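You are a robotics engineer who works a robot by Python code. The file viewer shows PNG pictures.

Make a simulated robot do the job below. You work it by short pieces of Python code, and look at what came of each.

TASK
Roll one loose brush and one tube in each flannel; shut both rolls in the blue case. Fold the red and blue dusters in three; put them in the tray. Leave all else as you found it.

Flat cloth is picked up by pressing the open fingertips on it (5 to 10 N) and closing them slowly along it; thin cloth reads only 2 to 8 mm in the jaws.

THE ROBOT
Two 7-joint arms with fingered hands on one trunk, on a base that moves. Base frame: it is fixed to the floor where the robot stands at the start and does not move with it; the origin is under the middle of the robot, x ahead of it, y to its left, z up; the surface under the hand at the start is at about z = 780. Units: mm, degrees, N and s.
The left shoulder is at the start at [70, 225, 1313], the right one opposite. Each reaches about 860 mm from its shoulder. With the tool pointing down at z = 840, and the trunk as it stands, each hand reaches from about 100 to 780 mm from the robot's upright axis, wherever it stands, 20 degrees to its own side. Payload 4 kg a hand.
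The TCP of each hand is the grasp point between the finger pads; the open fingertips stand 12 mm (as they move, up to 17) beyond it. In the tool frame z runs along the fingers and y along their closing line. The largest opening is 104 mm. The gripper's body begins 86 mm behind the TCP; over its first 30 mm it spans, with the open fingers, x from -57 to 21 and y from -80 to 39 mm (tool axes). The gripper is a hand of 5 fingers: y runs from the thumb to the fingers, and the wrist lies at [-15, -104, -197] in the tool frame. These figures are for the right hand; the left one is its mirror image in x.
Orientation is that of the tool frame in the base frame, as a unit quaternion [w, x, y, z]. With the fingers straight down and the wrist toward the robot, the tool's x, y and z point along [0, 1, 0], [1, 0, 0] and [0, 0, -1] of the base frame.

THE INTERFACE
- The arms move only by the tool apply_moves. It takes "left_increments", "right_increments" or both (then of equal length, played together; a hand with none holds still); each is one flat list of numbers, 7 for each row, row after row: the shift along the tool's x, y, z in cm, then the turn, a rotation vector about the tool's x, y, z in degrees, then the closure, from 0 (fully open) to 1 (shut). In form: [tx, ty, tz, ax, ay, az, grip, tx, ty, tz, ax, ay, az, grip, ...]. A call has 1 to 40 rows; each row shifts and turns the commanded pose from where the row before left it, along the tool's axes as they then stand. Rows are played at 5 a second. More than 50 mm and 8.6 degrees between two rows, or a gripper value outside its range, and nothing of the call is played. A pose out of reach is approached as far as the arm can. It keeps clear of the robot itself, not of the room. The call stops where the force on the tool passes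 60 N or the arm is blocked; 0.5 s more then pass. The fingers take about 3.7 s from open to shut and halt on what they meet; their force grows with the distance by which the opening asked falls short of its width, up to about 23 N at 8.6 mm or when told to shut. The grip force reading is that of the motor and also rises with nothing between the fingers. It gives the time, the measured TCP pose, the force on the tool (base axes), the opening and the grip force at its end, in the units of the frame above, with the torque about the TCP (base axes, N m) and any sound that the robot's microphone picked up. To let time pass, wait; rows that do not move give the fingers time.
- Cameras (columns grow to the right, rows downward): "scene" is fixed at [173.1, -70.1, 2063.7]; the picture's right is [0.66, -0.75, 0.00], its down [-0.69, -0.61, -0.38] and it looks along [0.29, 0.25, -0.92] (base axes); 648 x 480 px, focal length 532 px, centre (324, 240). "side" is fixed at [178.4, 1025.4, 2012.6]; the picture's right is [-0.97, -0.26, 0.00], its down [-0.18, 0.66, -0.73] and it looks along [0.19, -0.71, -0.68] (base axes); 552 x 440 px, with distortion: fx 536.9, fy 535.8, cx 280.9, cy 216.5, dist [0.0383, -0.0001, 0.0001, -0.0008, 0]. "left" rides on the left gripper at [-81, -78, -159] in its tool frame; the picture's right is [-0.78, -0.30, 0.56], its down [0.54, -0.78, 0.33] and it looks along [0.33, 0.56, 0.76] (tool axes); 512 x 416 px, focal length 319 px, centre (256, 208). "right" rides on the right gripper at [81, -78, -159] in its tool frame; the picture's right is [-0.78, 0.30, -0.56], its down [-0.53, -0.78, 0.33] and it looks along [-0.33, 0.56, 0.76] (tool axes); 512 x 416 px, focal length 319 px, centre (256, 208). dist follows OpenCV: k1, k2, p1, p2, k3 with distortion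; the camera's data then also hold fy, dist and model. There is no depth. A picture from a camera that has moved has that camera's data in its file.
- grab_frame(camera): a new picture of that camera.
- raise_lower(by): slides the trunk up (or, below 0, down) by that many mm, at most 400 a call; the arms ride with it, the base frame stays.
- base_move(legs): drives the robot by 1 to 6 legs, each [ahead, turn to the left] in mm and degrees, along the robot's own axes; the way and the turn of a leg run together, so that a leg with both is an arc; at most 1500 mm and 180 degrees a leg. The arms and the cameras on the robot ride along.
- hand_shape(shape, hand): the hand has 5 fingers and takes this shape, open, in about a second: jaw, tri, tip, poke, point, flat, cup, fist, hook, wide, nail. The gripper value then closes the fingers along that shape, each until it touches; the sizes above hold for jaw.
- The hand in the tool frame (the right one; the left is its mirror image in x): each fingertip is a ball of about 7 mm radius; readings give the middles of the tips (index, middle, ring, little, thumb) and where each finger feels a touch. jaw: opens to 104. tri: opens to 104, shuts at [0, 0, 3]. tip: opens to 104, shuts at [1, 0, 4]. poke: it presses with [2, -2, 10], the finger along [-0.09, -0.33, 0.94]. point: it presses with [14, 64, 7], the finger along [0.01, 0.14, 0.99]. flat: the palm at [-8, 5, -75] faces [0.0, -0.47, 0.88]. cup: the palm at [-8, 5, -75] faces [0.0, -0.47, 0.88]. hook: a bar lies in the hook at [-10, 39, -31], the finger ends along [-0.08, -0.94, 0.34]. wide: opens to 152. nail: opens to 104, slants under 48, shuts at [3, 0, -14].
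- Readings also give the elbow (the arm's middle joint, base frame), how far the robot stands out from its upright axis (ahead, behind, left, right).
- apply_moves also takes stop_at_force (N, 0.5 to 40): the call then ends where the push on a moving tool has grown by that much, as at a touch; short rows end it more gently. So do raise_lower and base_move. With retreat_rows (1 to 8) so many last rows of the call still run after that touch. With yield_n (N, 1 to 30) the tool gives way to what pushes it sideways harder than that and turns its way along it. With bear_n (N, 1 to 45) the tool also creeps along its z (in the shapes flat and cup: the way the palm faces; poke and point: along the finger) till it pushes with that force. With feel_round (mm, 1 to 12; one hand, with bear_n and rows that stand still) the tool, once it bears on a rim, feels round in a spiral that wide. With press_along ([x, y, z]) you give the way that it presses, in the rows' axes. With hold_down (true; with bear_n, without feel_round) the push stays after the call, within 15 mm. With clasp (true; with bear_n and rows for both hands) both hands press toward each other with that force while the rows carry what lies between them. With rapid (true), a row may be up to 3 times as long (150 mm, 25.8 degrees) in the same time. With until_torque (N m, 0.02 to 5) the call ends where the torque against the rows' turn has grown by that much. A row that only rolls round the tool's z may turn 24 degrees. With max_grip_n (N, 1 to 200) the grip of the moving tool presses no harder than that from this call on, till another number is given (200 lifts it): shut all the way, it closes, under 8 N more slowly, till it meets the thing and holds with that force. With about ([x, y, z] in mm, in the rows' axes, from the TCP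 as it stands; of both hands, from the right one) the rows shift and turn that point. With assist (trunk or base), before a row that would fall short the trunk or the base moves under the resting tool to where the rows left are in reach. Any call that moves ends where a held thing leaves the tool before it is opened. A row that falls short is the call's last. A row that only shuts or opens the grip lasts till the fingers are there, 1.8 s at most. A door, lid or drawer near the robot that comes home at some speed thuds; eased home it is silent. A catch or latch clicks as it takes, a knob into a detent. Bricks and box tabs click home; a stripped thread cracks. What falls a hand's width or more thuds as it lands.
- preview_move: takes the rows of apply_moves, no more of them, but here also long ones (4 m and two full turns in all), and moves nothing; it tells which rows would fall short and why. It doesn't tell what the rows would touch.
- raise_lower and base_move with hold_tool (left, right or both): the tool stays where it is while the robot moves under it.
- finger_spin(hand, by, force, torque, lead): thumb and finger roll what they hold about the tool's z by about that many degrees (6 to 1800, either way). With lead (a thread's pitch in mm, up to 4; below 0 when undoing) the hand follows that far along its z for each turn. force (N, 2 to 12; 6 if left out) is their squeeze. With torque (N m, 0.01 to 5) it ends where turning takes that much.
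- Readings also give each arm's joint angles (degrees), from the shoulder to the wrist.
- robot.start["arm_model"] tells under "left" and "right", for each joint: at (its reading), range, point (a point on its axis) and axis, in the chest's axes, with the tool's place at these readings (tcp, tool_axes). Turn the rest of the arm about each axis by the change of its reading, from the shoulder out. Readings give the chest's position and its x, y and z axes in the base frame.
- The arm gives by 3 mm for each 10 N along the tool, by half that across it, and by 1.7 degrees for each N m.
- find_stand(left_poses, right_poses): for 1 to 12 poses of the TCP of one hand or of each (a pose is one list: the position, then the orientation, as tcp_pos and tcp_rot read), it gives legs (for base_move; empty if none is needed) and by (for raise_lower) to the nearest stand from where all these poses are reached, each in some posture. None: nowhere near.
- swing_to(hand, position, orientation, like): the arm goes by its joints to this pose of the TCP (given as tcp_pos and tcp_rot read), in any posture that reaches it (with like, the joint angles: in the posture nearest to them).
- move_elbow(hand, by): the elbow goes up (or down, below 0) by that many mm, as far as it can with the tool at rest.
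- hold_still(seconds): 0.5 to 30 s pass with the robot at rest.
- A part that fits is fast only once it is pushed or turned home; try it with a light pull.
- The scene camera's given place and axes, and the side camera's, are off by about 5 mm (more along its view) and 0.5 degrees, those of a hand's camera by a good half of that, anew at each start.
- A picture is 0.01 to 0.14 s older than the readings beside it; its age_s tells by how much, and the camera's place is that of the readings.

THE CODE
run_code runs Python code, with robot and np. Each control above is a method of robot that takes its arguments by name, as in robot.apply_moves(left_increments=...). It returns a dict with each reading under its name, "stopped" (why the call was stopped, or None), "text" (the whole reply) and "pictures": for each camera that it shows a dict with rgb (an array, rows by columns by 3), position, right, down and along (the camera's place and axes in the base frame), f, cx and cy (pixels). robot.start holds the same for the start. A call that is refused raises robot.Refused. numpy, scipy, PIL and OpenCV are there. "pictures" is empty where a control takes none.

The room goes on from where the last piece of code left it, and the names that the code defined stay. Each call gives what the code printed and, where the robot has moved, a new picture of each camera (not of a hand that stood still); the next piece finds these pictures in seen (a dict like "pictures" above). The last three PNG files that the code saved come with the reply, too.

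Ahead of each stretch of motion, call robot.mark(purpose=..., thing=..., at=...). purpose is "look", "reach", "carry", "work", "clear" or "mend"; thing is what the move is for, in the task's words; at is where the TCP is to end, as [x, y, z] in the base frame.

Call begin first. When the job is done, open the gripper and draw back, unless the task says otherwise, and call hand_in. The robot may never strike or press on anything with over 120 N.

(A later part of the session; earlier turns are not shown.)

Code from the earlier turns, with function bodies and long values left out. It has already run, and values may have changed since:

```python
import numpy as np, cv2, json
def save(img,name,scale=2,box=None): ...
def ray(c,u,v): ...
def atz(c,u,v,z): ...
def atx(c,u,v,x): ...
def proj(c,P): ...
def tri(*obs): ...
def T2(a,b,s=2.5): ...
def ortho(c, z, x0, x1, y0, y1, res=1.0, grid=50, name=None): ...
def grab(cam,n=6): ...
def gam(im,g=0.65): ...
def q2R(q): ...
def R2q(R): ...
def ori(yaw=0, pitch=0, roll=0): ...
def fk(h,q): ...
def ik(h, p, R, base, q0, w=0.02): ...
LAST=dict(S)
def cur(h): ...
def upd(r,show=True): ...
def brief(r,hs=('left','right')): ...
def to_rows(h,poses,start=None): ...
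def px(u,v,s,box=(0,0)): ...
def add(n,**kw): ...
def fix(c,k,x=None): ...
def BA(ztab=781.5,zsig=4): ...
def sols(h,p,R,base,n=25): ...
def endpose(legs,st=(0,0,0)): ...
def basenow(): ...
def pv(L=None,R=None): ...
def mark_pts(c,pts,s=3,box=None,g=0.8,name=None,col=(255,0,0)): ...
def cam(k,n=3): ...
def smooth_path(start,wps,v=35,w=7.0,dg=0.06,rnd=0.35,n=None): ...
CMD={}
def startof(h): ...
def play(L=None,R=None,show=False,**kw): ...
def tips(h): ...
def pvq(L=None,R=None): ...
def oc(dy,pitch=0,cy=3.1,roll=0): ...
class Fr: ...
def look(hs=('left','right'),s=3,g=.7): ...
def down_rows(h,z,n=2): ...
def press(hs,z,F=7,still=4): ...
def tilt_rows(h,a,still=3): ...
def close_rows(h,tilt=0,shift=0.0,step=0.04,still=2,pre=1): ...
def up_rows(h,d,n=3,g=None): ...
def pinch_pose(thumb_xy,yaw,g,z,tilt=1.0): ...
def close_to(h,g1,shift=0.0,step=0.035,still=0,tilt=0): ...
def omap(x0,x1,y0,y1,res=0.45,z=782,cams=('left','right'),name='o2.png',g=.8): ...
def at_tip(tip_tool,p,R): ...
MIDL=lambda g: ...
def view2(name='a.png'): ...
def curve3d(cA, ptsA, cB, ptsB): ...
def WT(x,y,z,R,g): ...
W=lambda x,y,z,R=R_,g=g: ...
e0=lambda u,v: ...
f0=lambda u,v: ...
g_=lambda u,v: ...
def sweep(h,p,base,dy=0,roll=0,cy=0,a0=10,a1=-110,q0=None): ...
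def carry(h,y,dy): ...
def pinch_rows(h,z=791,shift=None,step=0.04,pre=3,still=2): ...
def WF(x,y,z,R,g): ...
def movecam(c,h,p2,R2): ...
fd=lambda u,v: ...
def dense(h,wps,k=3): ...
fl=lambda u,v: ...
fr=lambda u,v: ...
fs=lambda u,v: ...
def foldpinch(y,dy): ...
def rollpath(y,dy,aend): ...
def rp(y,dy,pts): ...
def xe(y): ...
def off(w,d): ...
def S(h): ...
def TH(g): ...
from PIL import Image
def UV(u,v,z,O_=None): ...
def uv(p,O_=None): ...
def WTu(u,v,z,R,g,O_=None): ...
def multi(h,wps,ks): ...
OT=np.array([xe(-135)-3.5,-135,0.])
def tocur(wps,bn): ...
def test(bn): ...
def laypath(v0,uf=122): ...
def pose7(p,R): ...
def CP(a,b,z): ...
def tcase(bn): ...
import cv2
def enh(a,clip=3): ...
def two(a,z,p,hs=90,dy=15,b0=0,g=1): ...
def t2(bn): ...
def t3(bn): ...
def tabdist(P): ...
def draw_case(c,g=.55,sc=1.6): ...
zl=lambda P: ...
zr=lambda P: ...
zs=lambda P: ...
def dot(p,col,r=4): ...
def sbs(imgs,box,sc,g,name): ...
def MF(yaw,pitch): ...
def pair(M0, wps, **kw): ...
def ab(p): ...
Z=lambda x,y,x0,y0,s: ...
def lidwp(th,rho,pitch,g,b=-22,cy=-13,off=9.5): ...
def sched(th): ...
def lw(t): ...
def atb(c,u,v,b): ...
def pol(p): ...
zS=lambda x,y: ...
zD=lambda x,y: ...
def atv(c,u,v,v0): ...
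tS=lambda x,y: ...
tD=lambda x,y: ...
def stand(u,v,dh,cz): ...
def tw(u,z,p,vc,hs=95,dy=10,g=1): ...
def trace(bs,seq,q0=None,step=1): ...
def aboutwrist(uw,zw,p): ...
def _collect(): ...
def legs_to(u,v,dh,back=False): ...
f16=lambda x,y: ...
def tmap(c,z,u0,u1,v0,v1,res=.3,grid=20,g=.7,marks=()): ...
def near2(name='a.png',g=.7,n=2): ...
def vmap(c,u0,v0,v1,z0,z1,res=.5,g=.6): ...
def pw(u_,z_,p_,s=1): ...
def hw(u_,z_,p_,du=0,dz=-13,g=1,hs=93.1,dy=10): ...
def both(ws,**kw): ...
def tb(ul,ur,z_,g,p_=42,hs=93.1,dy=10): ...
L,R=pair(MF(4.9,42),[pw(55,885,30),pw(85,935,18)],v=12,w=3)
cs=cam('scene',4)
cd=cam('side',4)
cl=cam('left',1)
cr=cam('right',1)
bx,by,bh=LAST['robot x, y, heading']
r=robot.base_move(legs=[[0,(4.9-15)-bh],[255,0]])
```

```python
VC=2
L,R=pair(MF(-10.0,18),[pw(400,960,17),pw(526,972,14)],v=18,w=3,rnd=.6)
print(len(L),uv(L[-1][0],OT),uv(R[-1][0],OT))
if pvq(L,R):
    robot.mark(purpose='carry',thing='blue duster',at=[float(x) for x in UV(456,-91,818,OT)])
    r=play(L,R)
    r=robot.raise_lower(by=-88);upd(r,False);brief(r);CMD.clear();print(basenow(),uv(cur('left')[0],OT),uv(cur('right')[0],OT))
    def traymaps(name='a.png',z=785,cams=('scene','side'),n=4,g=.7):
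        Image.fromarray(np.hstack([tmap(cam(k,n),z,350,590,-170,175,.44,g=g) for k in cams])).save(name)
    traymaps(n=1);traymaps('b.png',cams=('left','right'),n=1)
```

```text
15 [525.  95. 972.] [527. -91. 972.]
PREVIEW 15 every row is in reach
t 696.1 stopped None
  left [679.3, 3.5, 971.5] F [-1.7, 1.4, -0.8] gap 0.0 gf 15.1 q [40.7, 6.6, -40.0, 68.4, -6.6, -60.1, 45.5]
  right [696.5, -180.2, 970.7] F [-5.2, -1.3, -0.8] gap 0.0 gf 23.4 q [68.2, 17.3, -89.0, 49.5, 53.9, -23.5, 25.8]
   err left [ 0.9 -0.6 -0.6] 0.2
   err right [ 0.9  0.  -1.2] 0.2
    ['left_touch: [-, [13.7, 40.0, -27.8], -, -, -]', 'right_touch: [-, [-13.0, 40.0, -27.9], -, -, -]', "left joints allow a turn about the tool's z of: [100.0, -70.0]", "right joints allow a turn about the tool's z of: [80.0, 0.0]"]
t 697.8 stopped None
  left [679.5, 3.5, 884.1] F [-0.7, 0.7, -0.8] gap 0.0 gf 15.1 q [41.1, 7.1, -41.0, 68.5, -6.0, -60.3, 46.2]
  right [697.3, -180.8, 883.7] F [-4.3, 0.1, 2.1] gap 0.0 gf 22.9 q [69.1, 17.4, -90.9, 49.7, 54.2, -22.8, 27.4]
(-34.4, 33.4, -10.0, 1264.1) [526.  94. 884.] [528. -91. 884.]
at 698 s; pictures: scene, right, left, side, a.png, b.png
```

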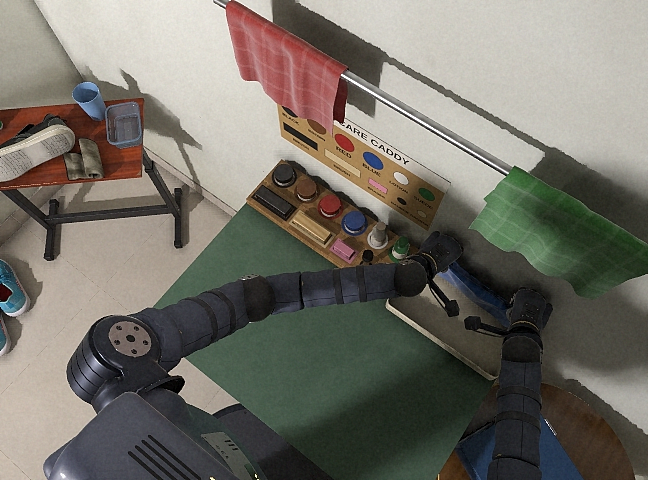

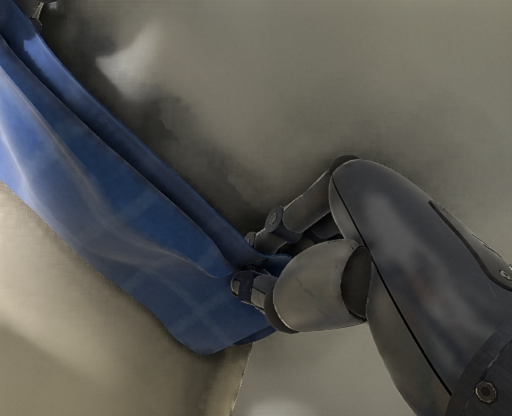

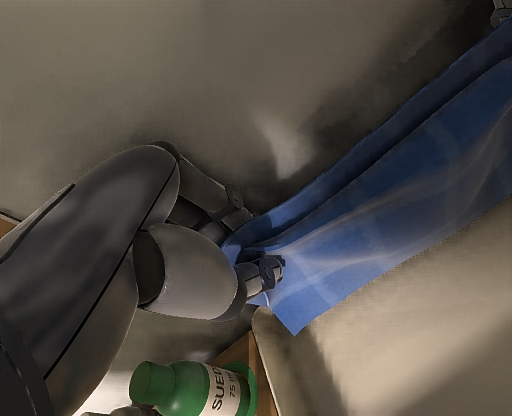

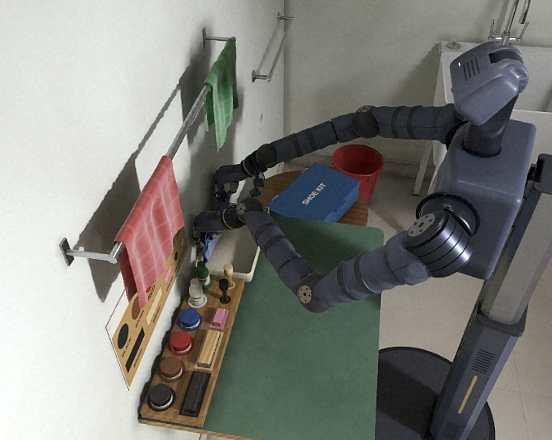

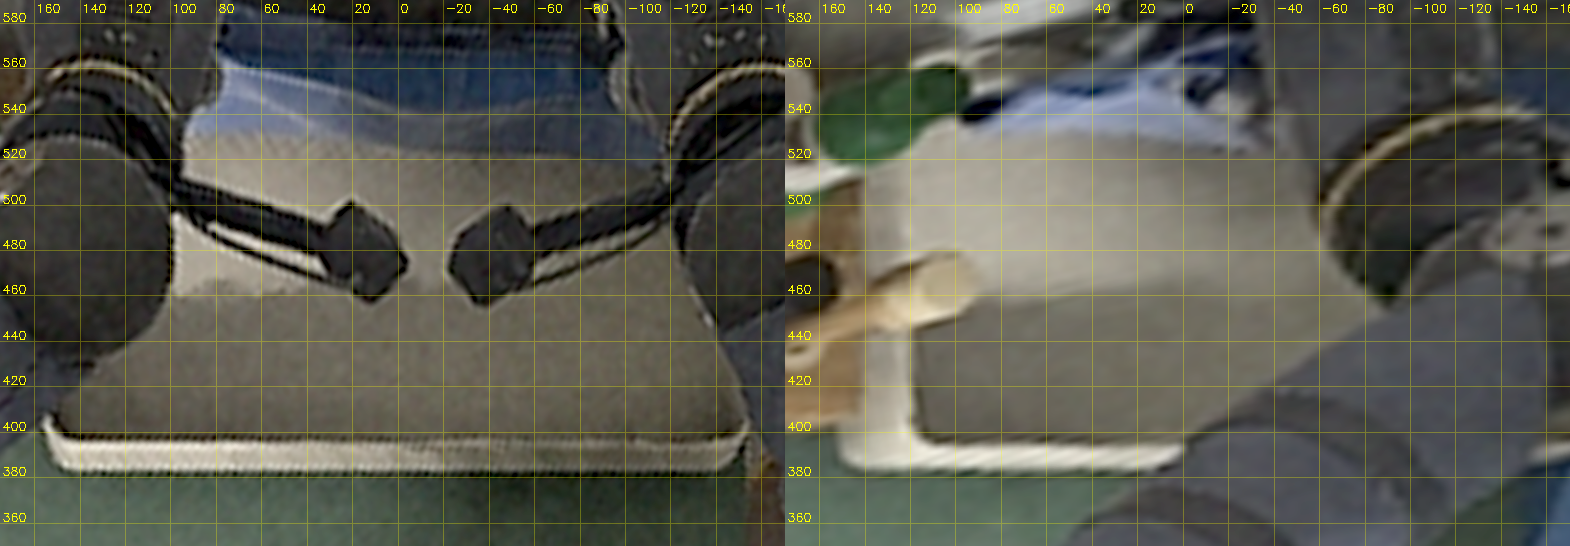

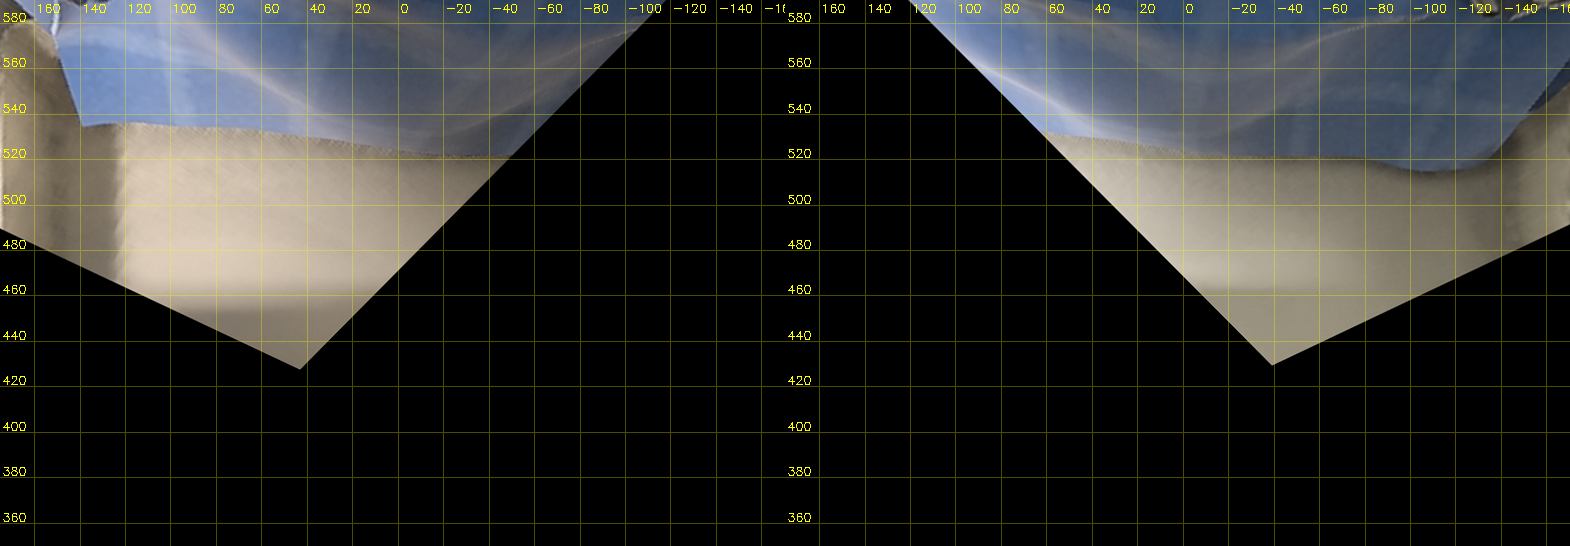

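```python
VC=1
L,R=pair(MF(4.9,14),[pw(524,882,26),pw(523,867,35),pw(500,845,31),pw(472,827,18),pw(460,819,10)],v=6,w=3,rnd=.5)
print(len(L))
if pvq(L,R):
    robot.mark(purpose='carry',thing='blue duster',at=[float(x) for x in R[-1][0]])
    r=play(L,R)
    traymaps(n=4,g=.6);traymaps('b.png',cams=('left','right'),n=2,g=.55);near2('c.png',.5)
```

```text
23
PREVIEW 23 every row is in reach
t 703.5 stopped None
  left [613.2, -1.0, 817.7] F [1.6, 2.0, 1.6] gap 0.0 gf 9.8 q [31.4, 7.7, -42.6, 74.4, -9.7, -61.4, 50.0]
  right [629.8, -186.4, 818.3] F [0.5, 0.6, 0.4] gap 0.0 gf 10.8 q [60.8, 24.3, -88.3, 61.7, 39.8, -26.1, 37.9]
   err left [ 0.7  1.6 -1.6] 0.3
   err right [-0.4  0.5 -0.4] 0.4
    ["left joints allow a turn about the tool's z of: [110.0, -50.0]", "right joints allow a turn about the tool's z of: [100.0, -10.0]"]
at 704 s; pictures: scene, right, left, side, a.png, b.png, c.png
```

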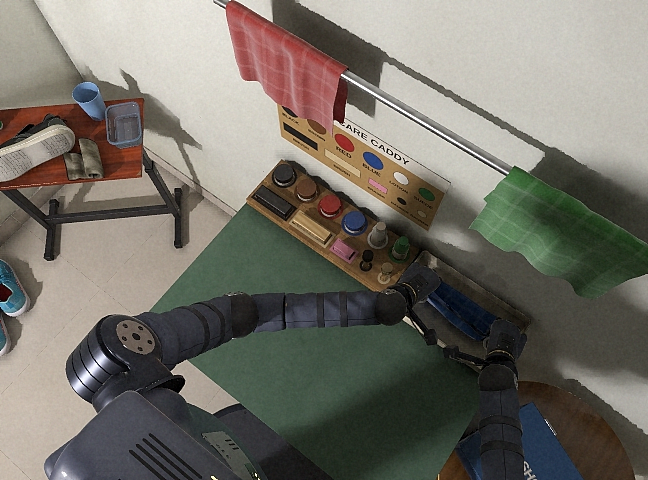

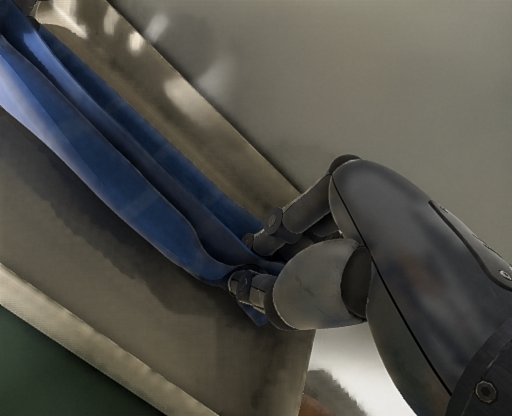

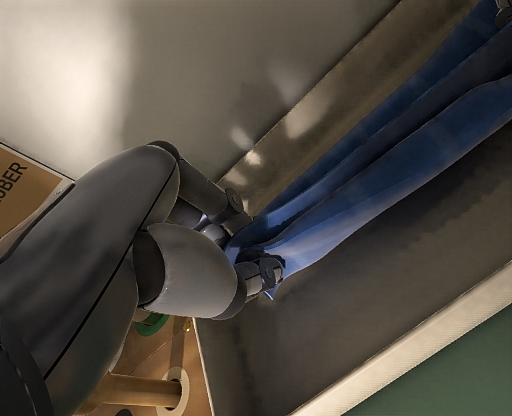

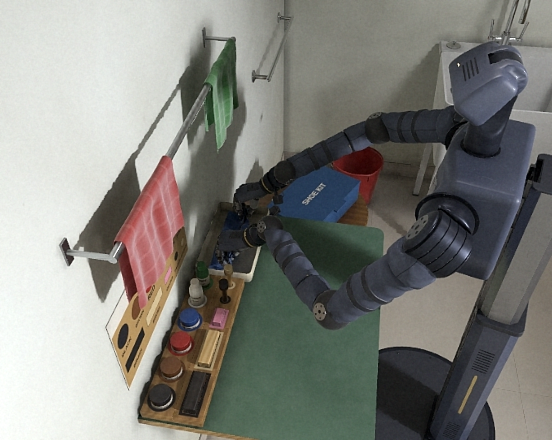

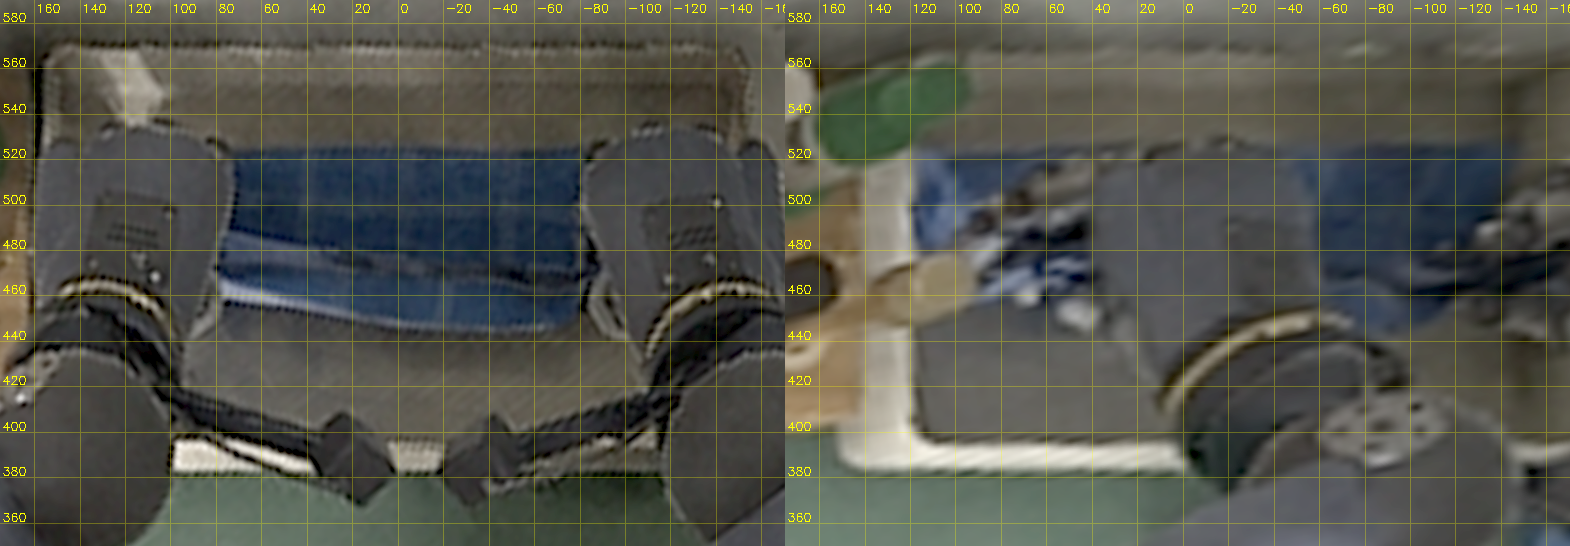

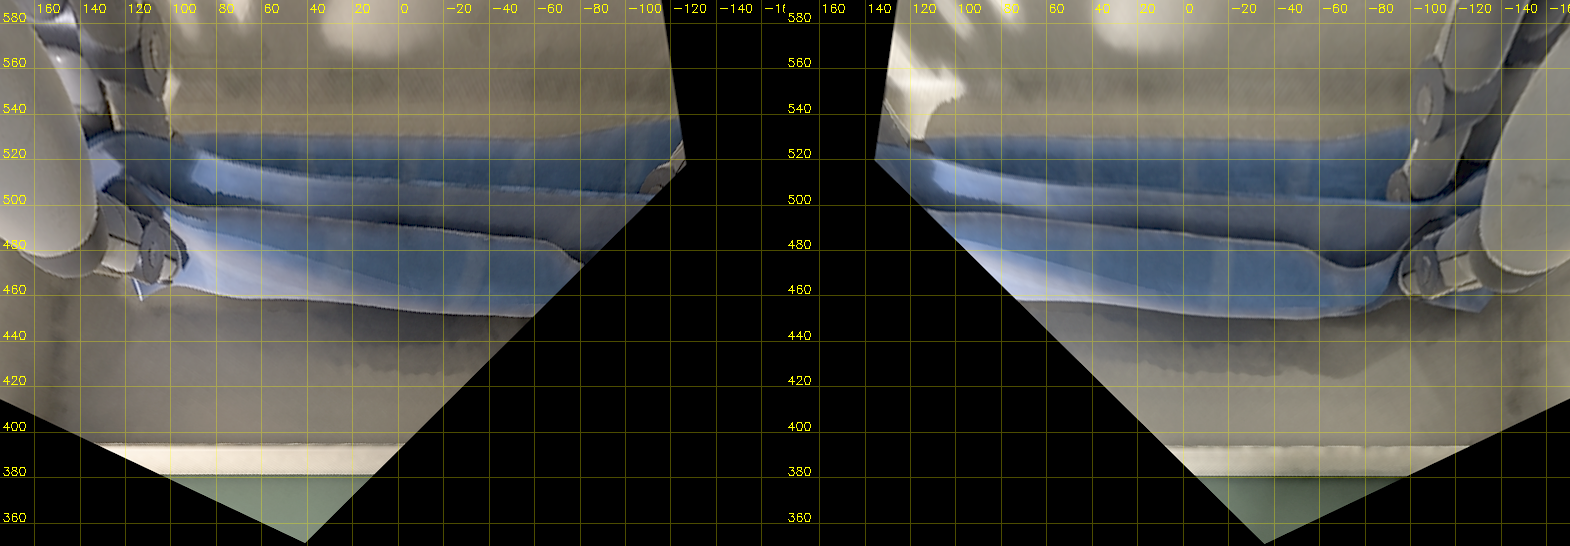

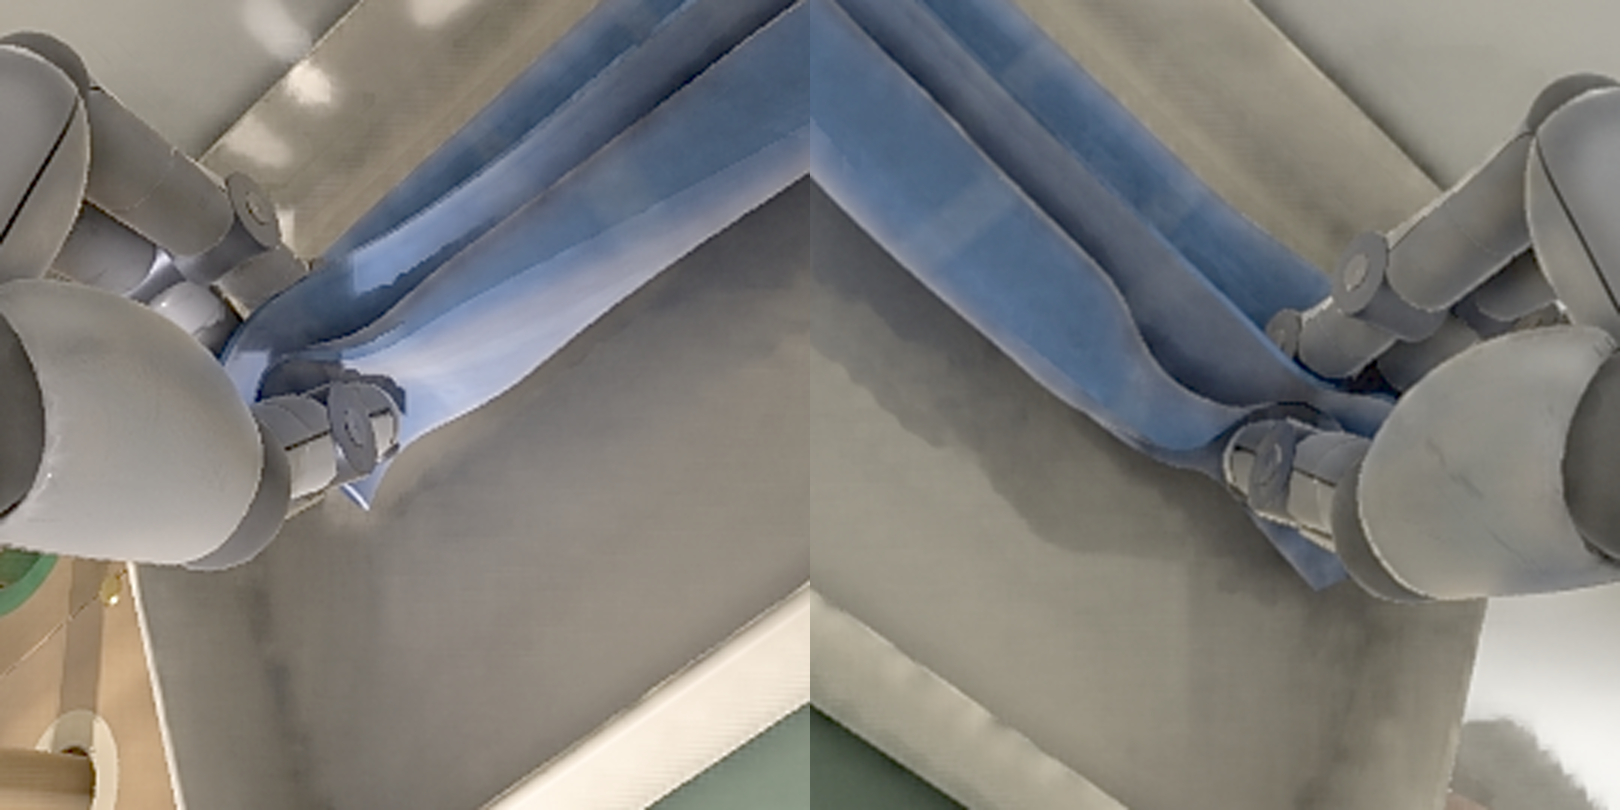

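```python
cd=cam('side',16);cl=cam('left',8);cr=cam('right',8)
save(gam(cd['rgb'],.5),'a.png',14,(200,200,270,270))
Image.fromarray(np.hstack([cv2.resize(enh(gam(c['rgb'],.5),2)[y0:y0+110,x0:x0+130],None,fx=6,fy=6,interpolation=cv2.INTER_CUBIC) for c,x0,y0 in ((cl,225,220),(cr,175,235))])).save('b.png')
```

```text
at 704 s; pictures: a.png, b.png
```

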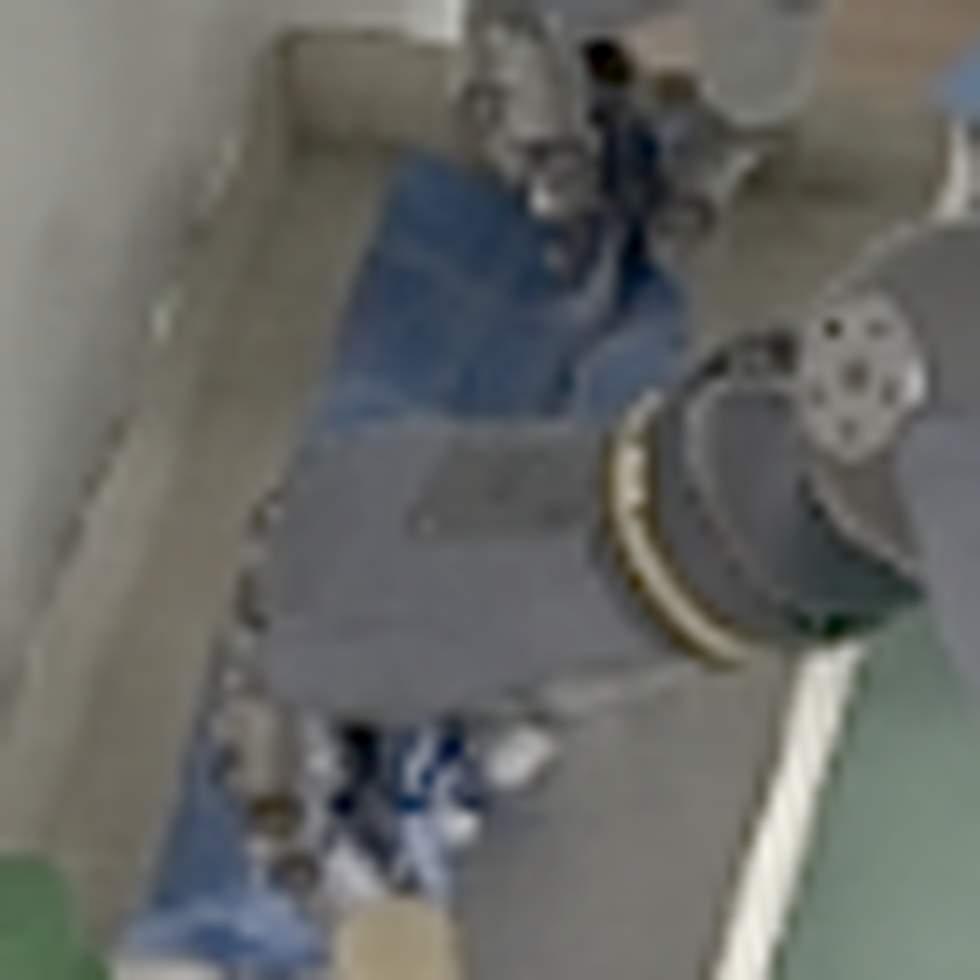

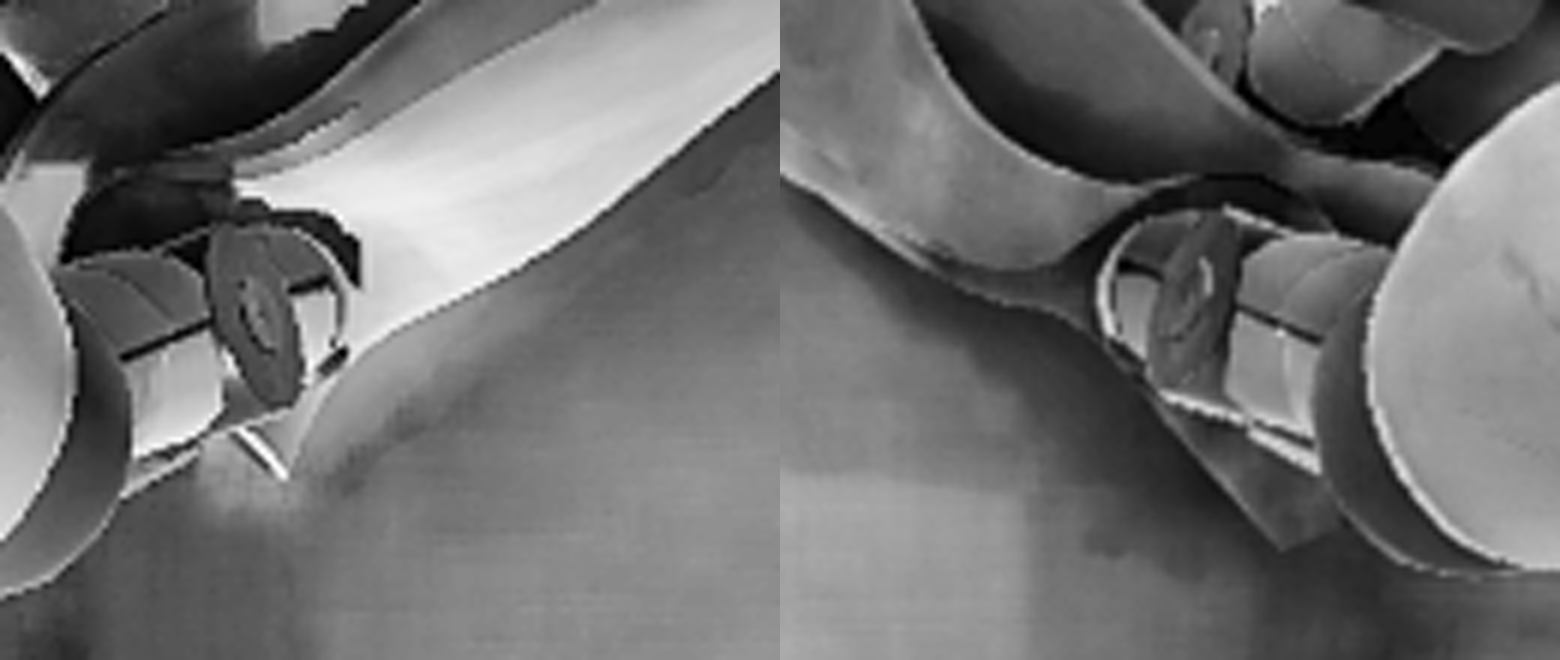

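```python
L,R=pair(MF(4.9,10),[pw(474,839,10)],v=6)
robot.mark(purpose='look',thing='blue duster',at=[float(x) for x in R[-1][0]])
r=play(L,R)
traymaps('b.png',cams=('left','right'),n=3,g=.55);near2('c.png',.5,3)
```

```text
t 705.4 stopped None
  left [627.0, -0.1, 837.5] F [-1.2, 1.9, -0.6] gap 0.0 gf 10.3 q [33.7, 7.6, -41.6, 74.2, -7.7, -62.7, 48.0]
  right [643.7, -184.9, 837.7] F [-1.2, 0.0, -1.2] gap 0.0 gf 10.6 q [64.0, 23.3, -90.1, 60.3, 44.6, -26.5, 35.6]
   err left [ 0.6  1.3 -1.8] 0.3
   err right [-0.5  0.8 -1. ] 0.5
    ["left joints allow a turn about the tool's z of: [110.0, -60.0]", "right joints allow a turn about the tool's z of: [90.0, 0.0]"]
at 705 s; pictures: scene, right, left, side, b.png, c.png
```

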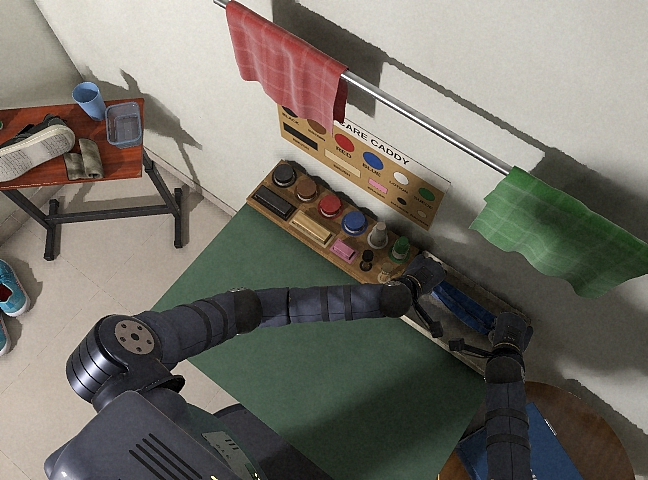

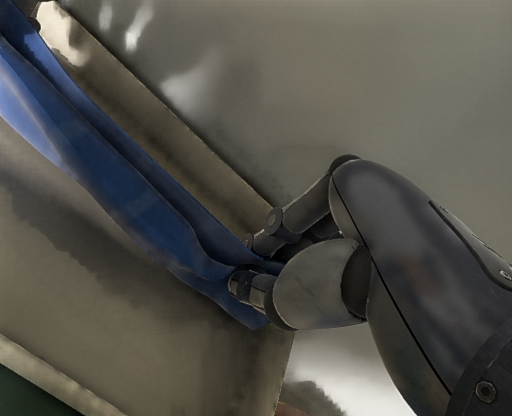

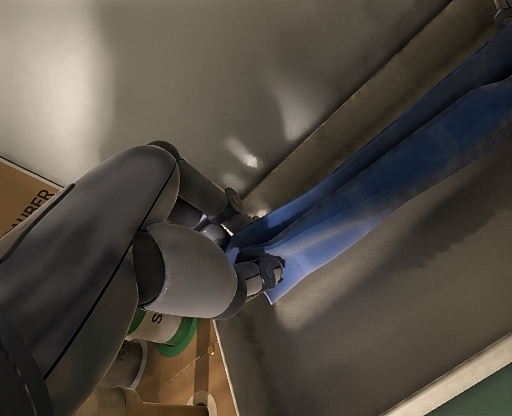

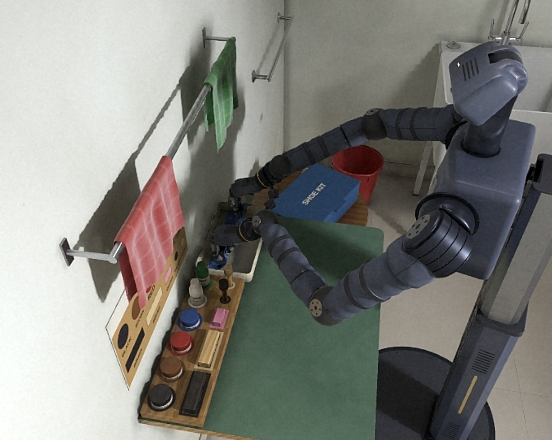

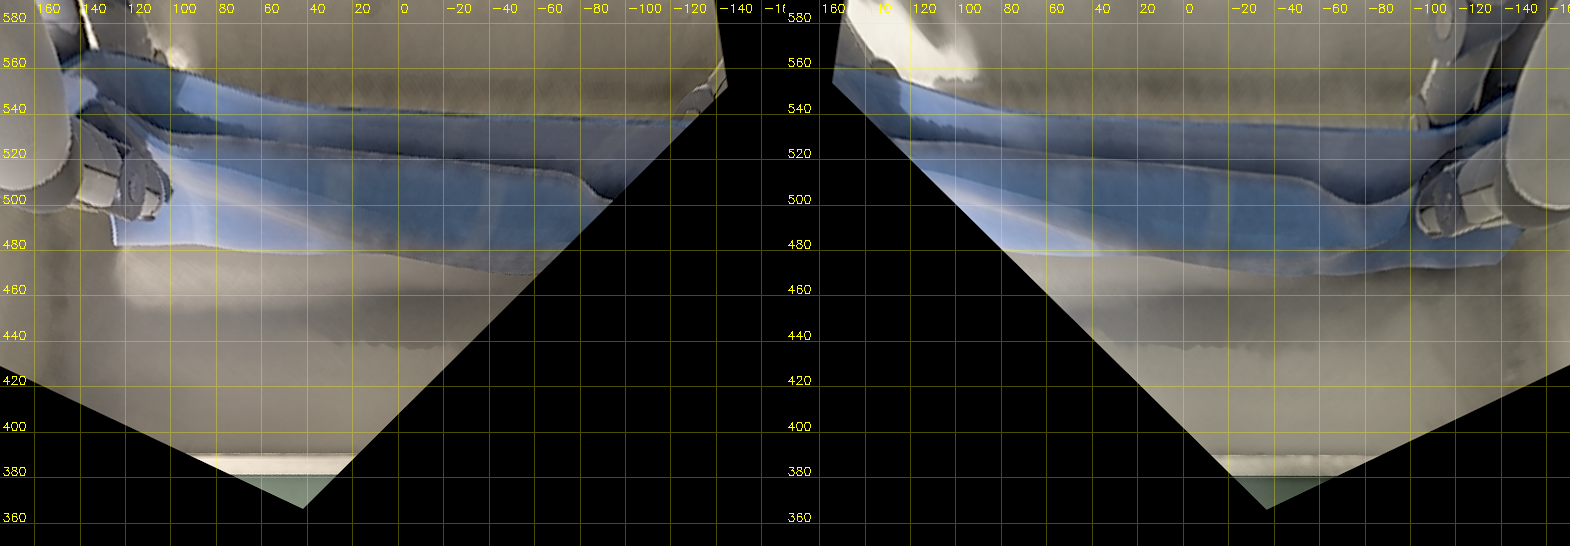

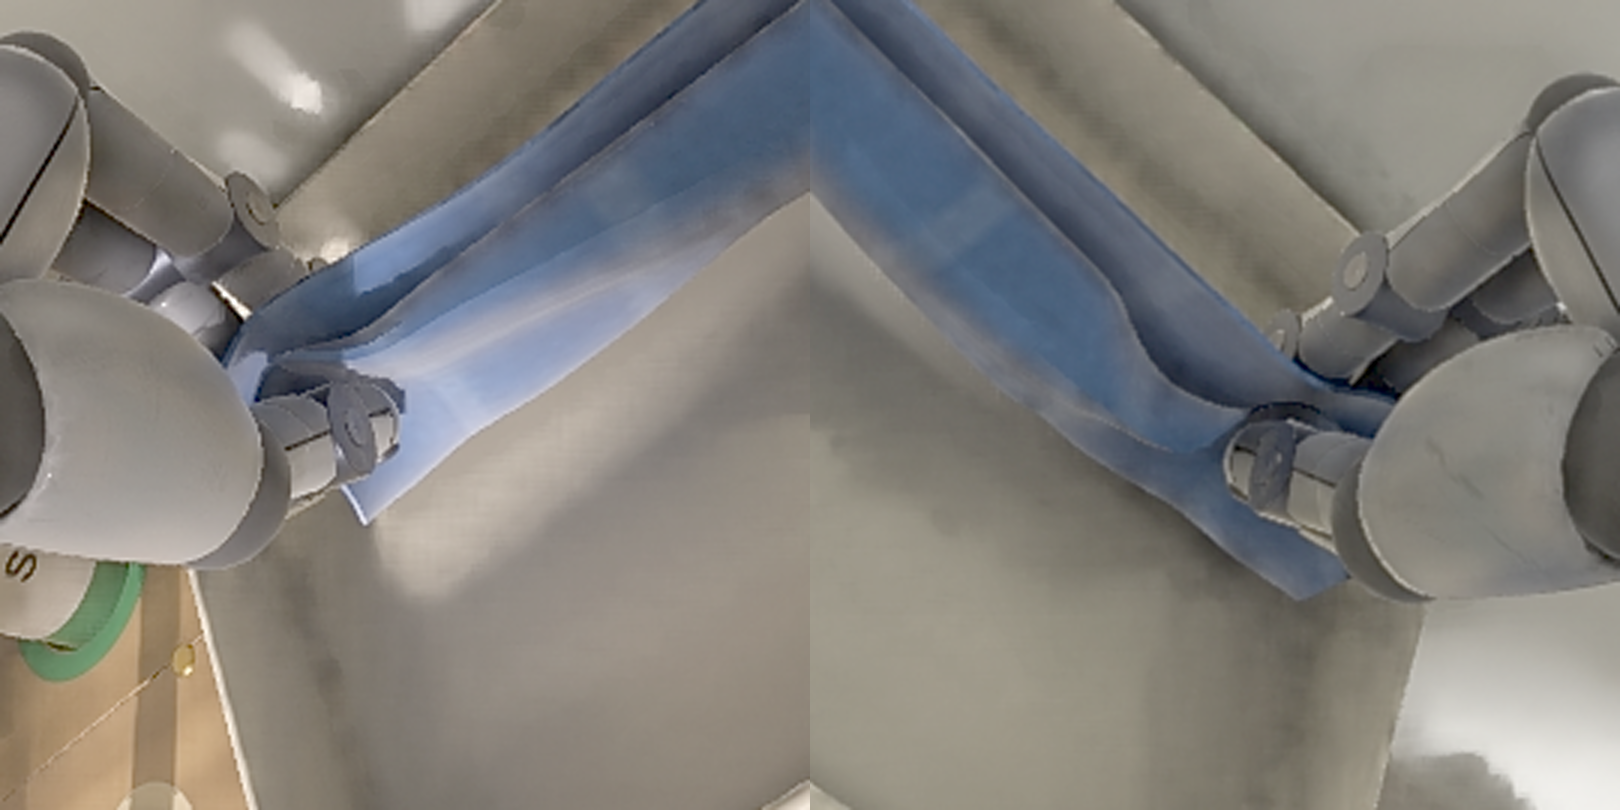

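```python
VC=1
L,R=pair(MF(4.9,10),[pw(456,822,12),pw(447,814,12)],v=6)
robot.mark(purpose='carry',thing='blue duster',at=[float(x) for x in R[-1][0]])
r=play(L,R)
o1=tb(425,425,812,.78,8,92.5);o2=tb(408,408,820,.62,4,92);
L=multi('left',[o1[0],o2[0]],[6,5]);R=multi('right',[o1[1],o2[1]],[6,5])
robot.mark(purpose='clear',thing='blue duster',at=[float(x) for x in R[-1][0]])
r=play(L,R,stop_at_force=8)
traymaps(n=4,g=.6);traymaps('b.png',cams=('left','right'),n=3,g=.55);near2('c.png',.5,3)
```

```text
t 707.3 stopped None
  left [600.9, -2.4, 812.9] F [1.2, 1.7, 0.8] gap 0.0 gf 10.4 q [28.7, 7.9, -43.2, 76.9, -13.8, -61.0, 52.1]
  right [617.2, -187.4, 813.8] F [1.8, -0.1, 0.6] gap 0.0 gf 9.9 q [57.7, 26.6, -85.7, 66.1, 31.1, -26.5, 43.3]
   err left [ 1.4  1.3 -1.3] 0.4
   err right [-0.1  0.6  0. ] 0.6
    ["left joints allow a turn about the tool's z of: [120.0, -50.0]", "right joints allow a turn about the tool's z of: [110.0, -10.0]"]
t 710.0 stopped None
  left [589.6, -7.4, 822.7] F [1.3, 2.8, -0.6] gap 38.6 gf 0.0 q [31.2, 6.7, -41.0, 77.3, -4.4, -68.3, 46.1]
  right [604.2, -184.9, 824.0] F [0.1, -0.1, -1.4] gap 39.4 gf 0.0 q [64.5, 26.2, -92.4, 66.6, 48.7, -32.3, 35.7]
   err left [ 0.6  1.2 -1.6] 0.3
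   err right [ 0.1  0.2 -0.3] 0.3
    ["left joints allow a turn about the tool's z of: [110.0, -50.0]", "right joints allow a turn about the tool's z of: [100.0, -10.0]"]
at 710 s; pictures: scene, right, left, side, a.png, b.png, c.png
```

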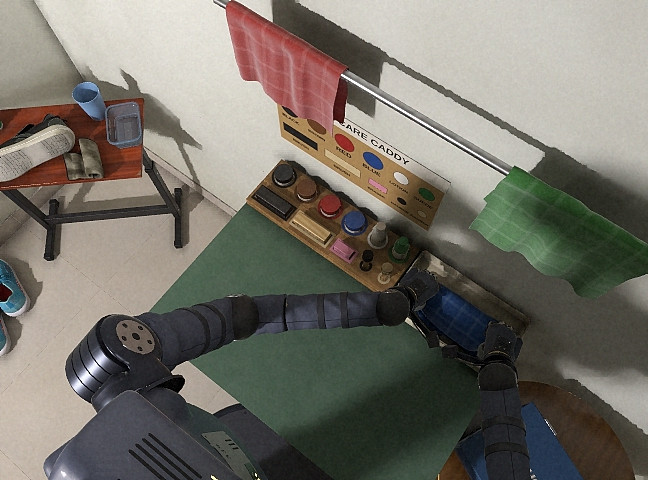

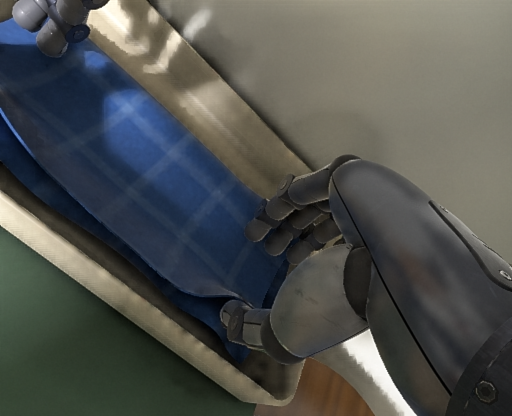

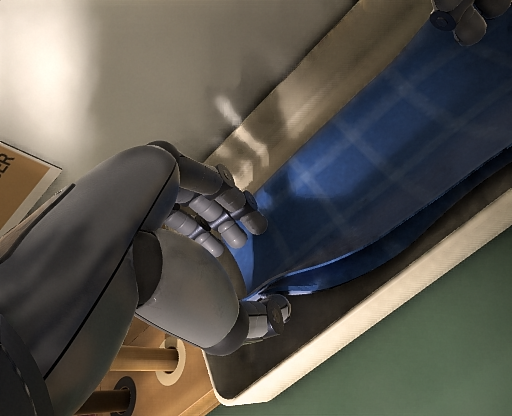

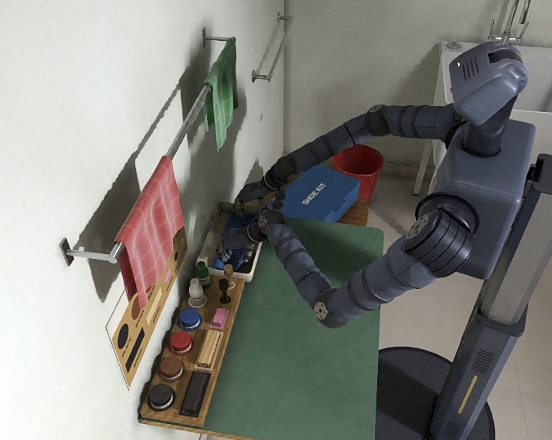

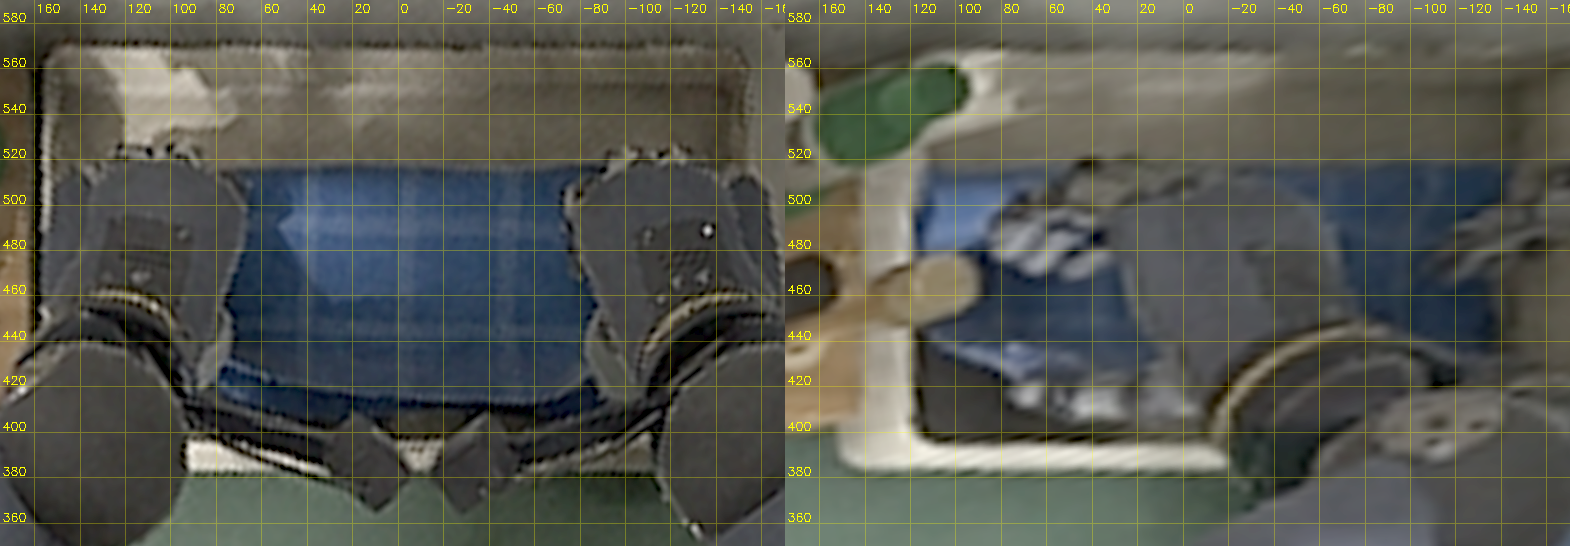

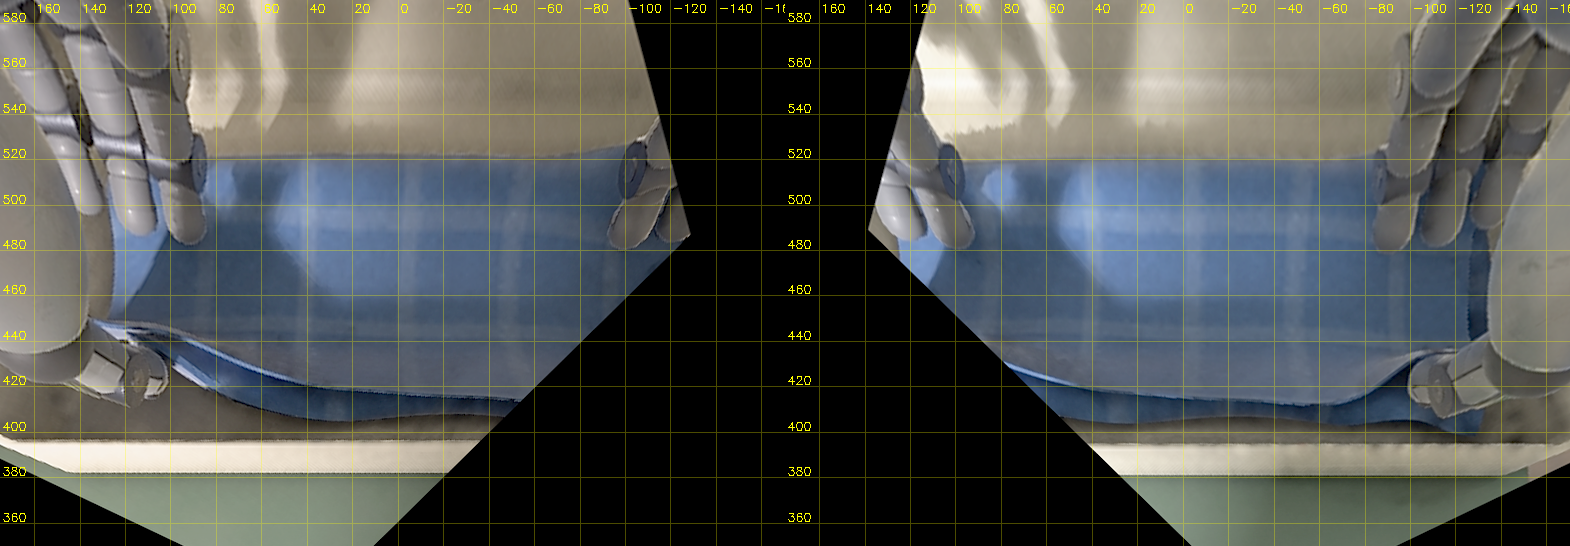

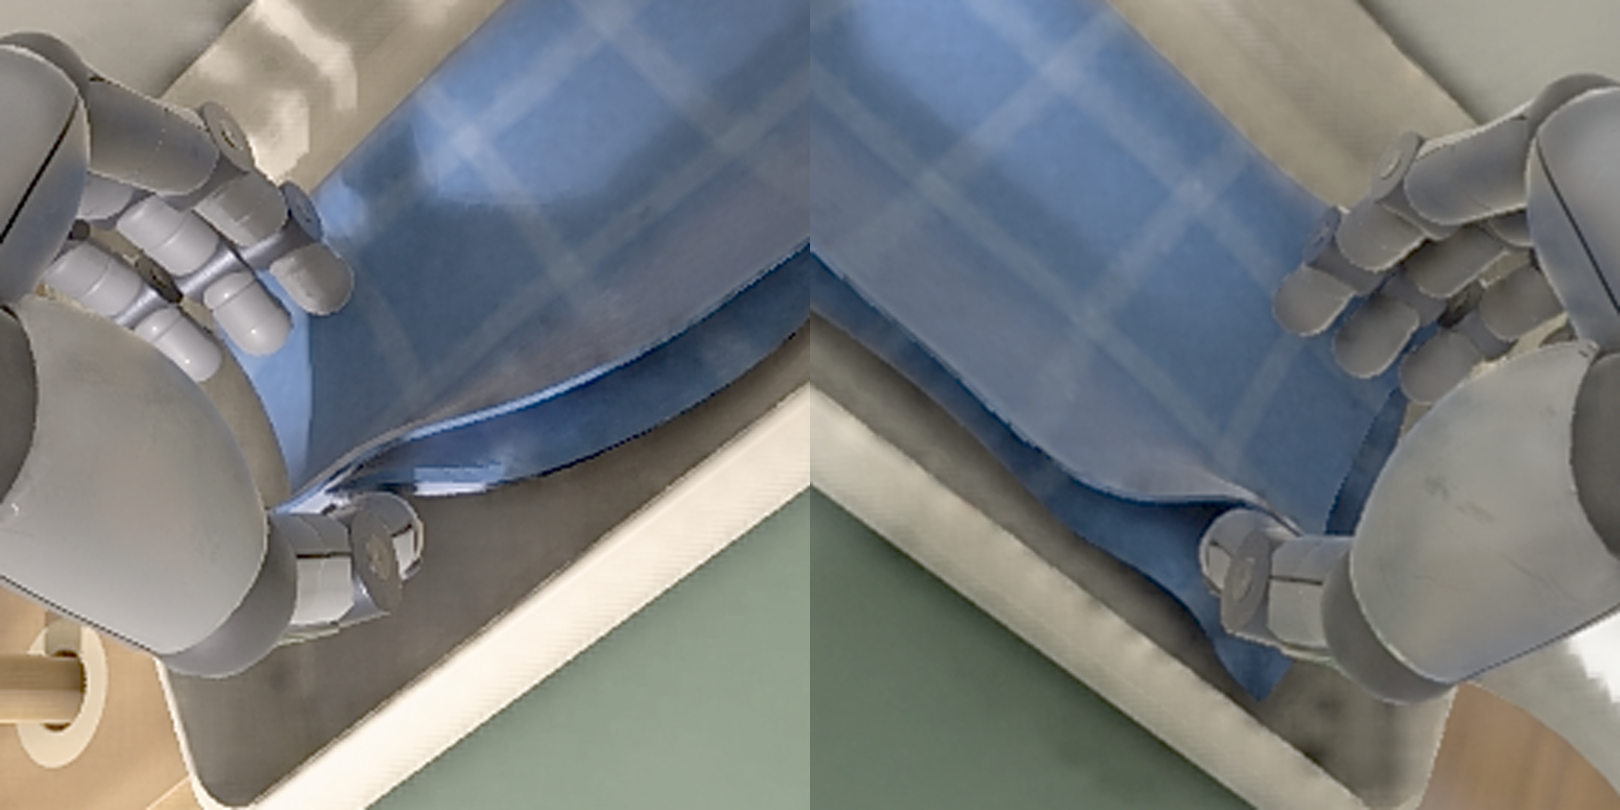

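```python
o3=tb(396,396,836,.6,2,92);o4=tb(372,372,872,.6,6,94);o5=hw(330,965,30,0,0,.62,97)
L,R=both([o3,o4,o5],v=13,rnd=.5)
robot.mark(purpose='clear',thing='blue duster',at=[float(x) for x in R[-1][0]])
if pvq(L,R):
    r=play(L,R)
    traymaps(n=6,g=.6,z=788);traymaps('b.png',cams=('left','right'),n=3,g=.55,z=790)
```

```text
PREVIEW 16 every row is in reach
t 713.8 stopped None
  left [484.8, -8.5, 963.7] F [1.9, 1.8, -0.8] gap 39.7 gf 0.1 q [24.2, 15.2, -57.4, 116.7, -31.4, -88.0, 56.8]
  right [501.5, -202.7, 965.5] F [0.5, -0.3, -0.1] gap 40.3 gf 0.0 q [50.8, 54.4, -76.7, 116.4, -0.4, -41.5, 67.6]
   err left [ 1.3  0.7 -1.3] 0.4
   err right [ 1.4 -0.2  0.5] 0.5
    ["left joints allow a turn about the tool's z of: [290.0, -50.0]", "right joints allow a turn about the tool's z of: [120.0, -60.0]"]
at 714 s; pictures: scene, right, left, side, a.png, b.png
```

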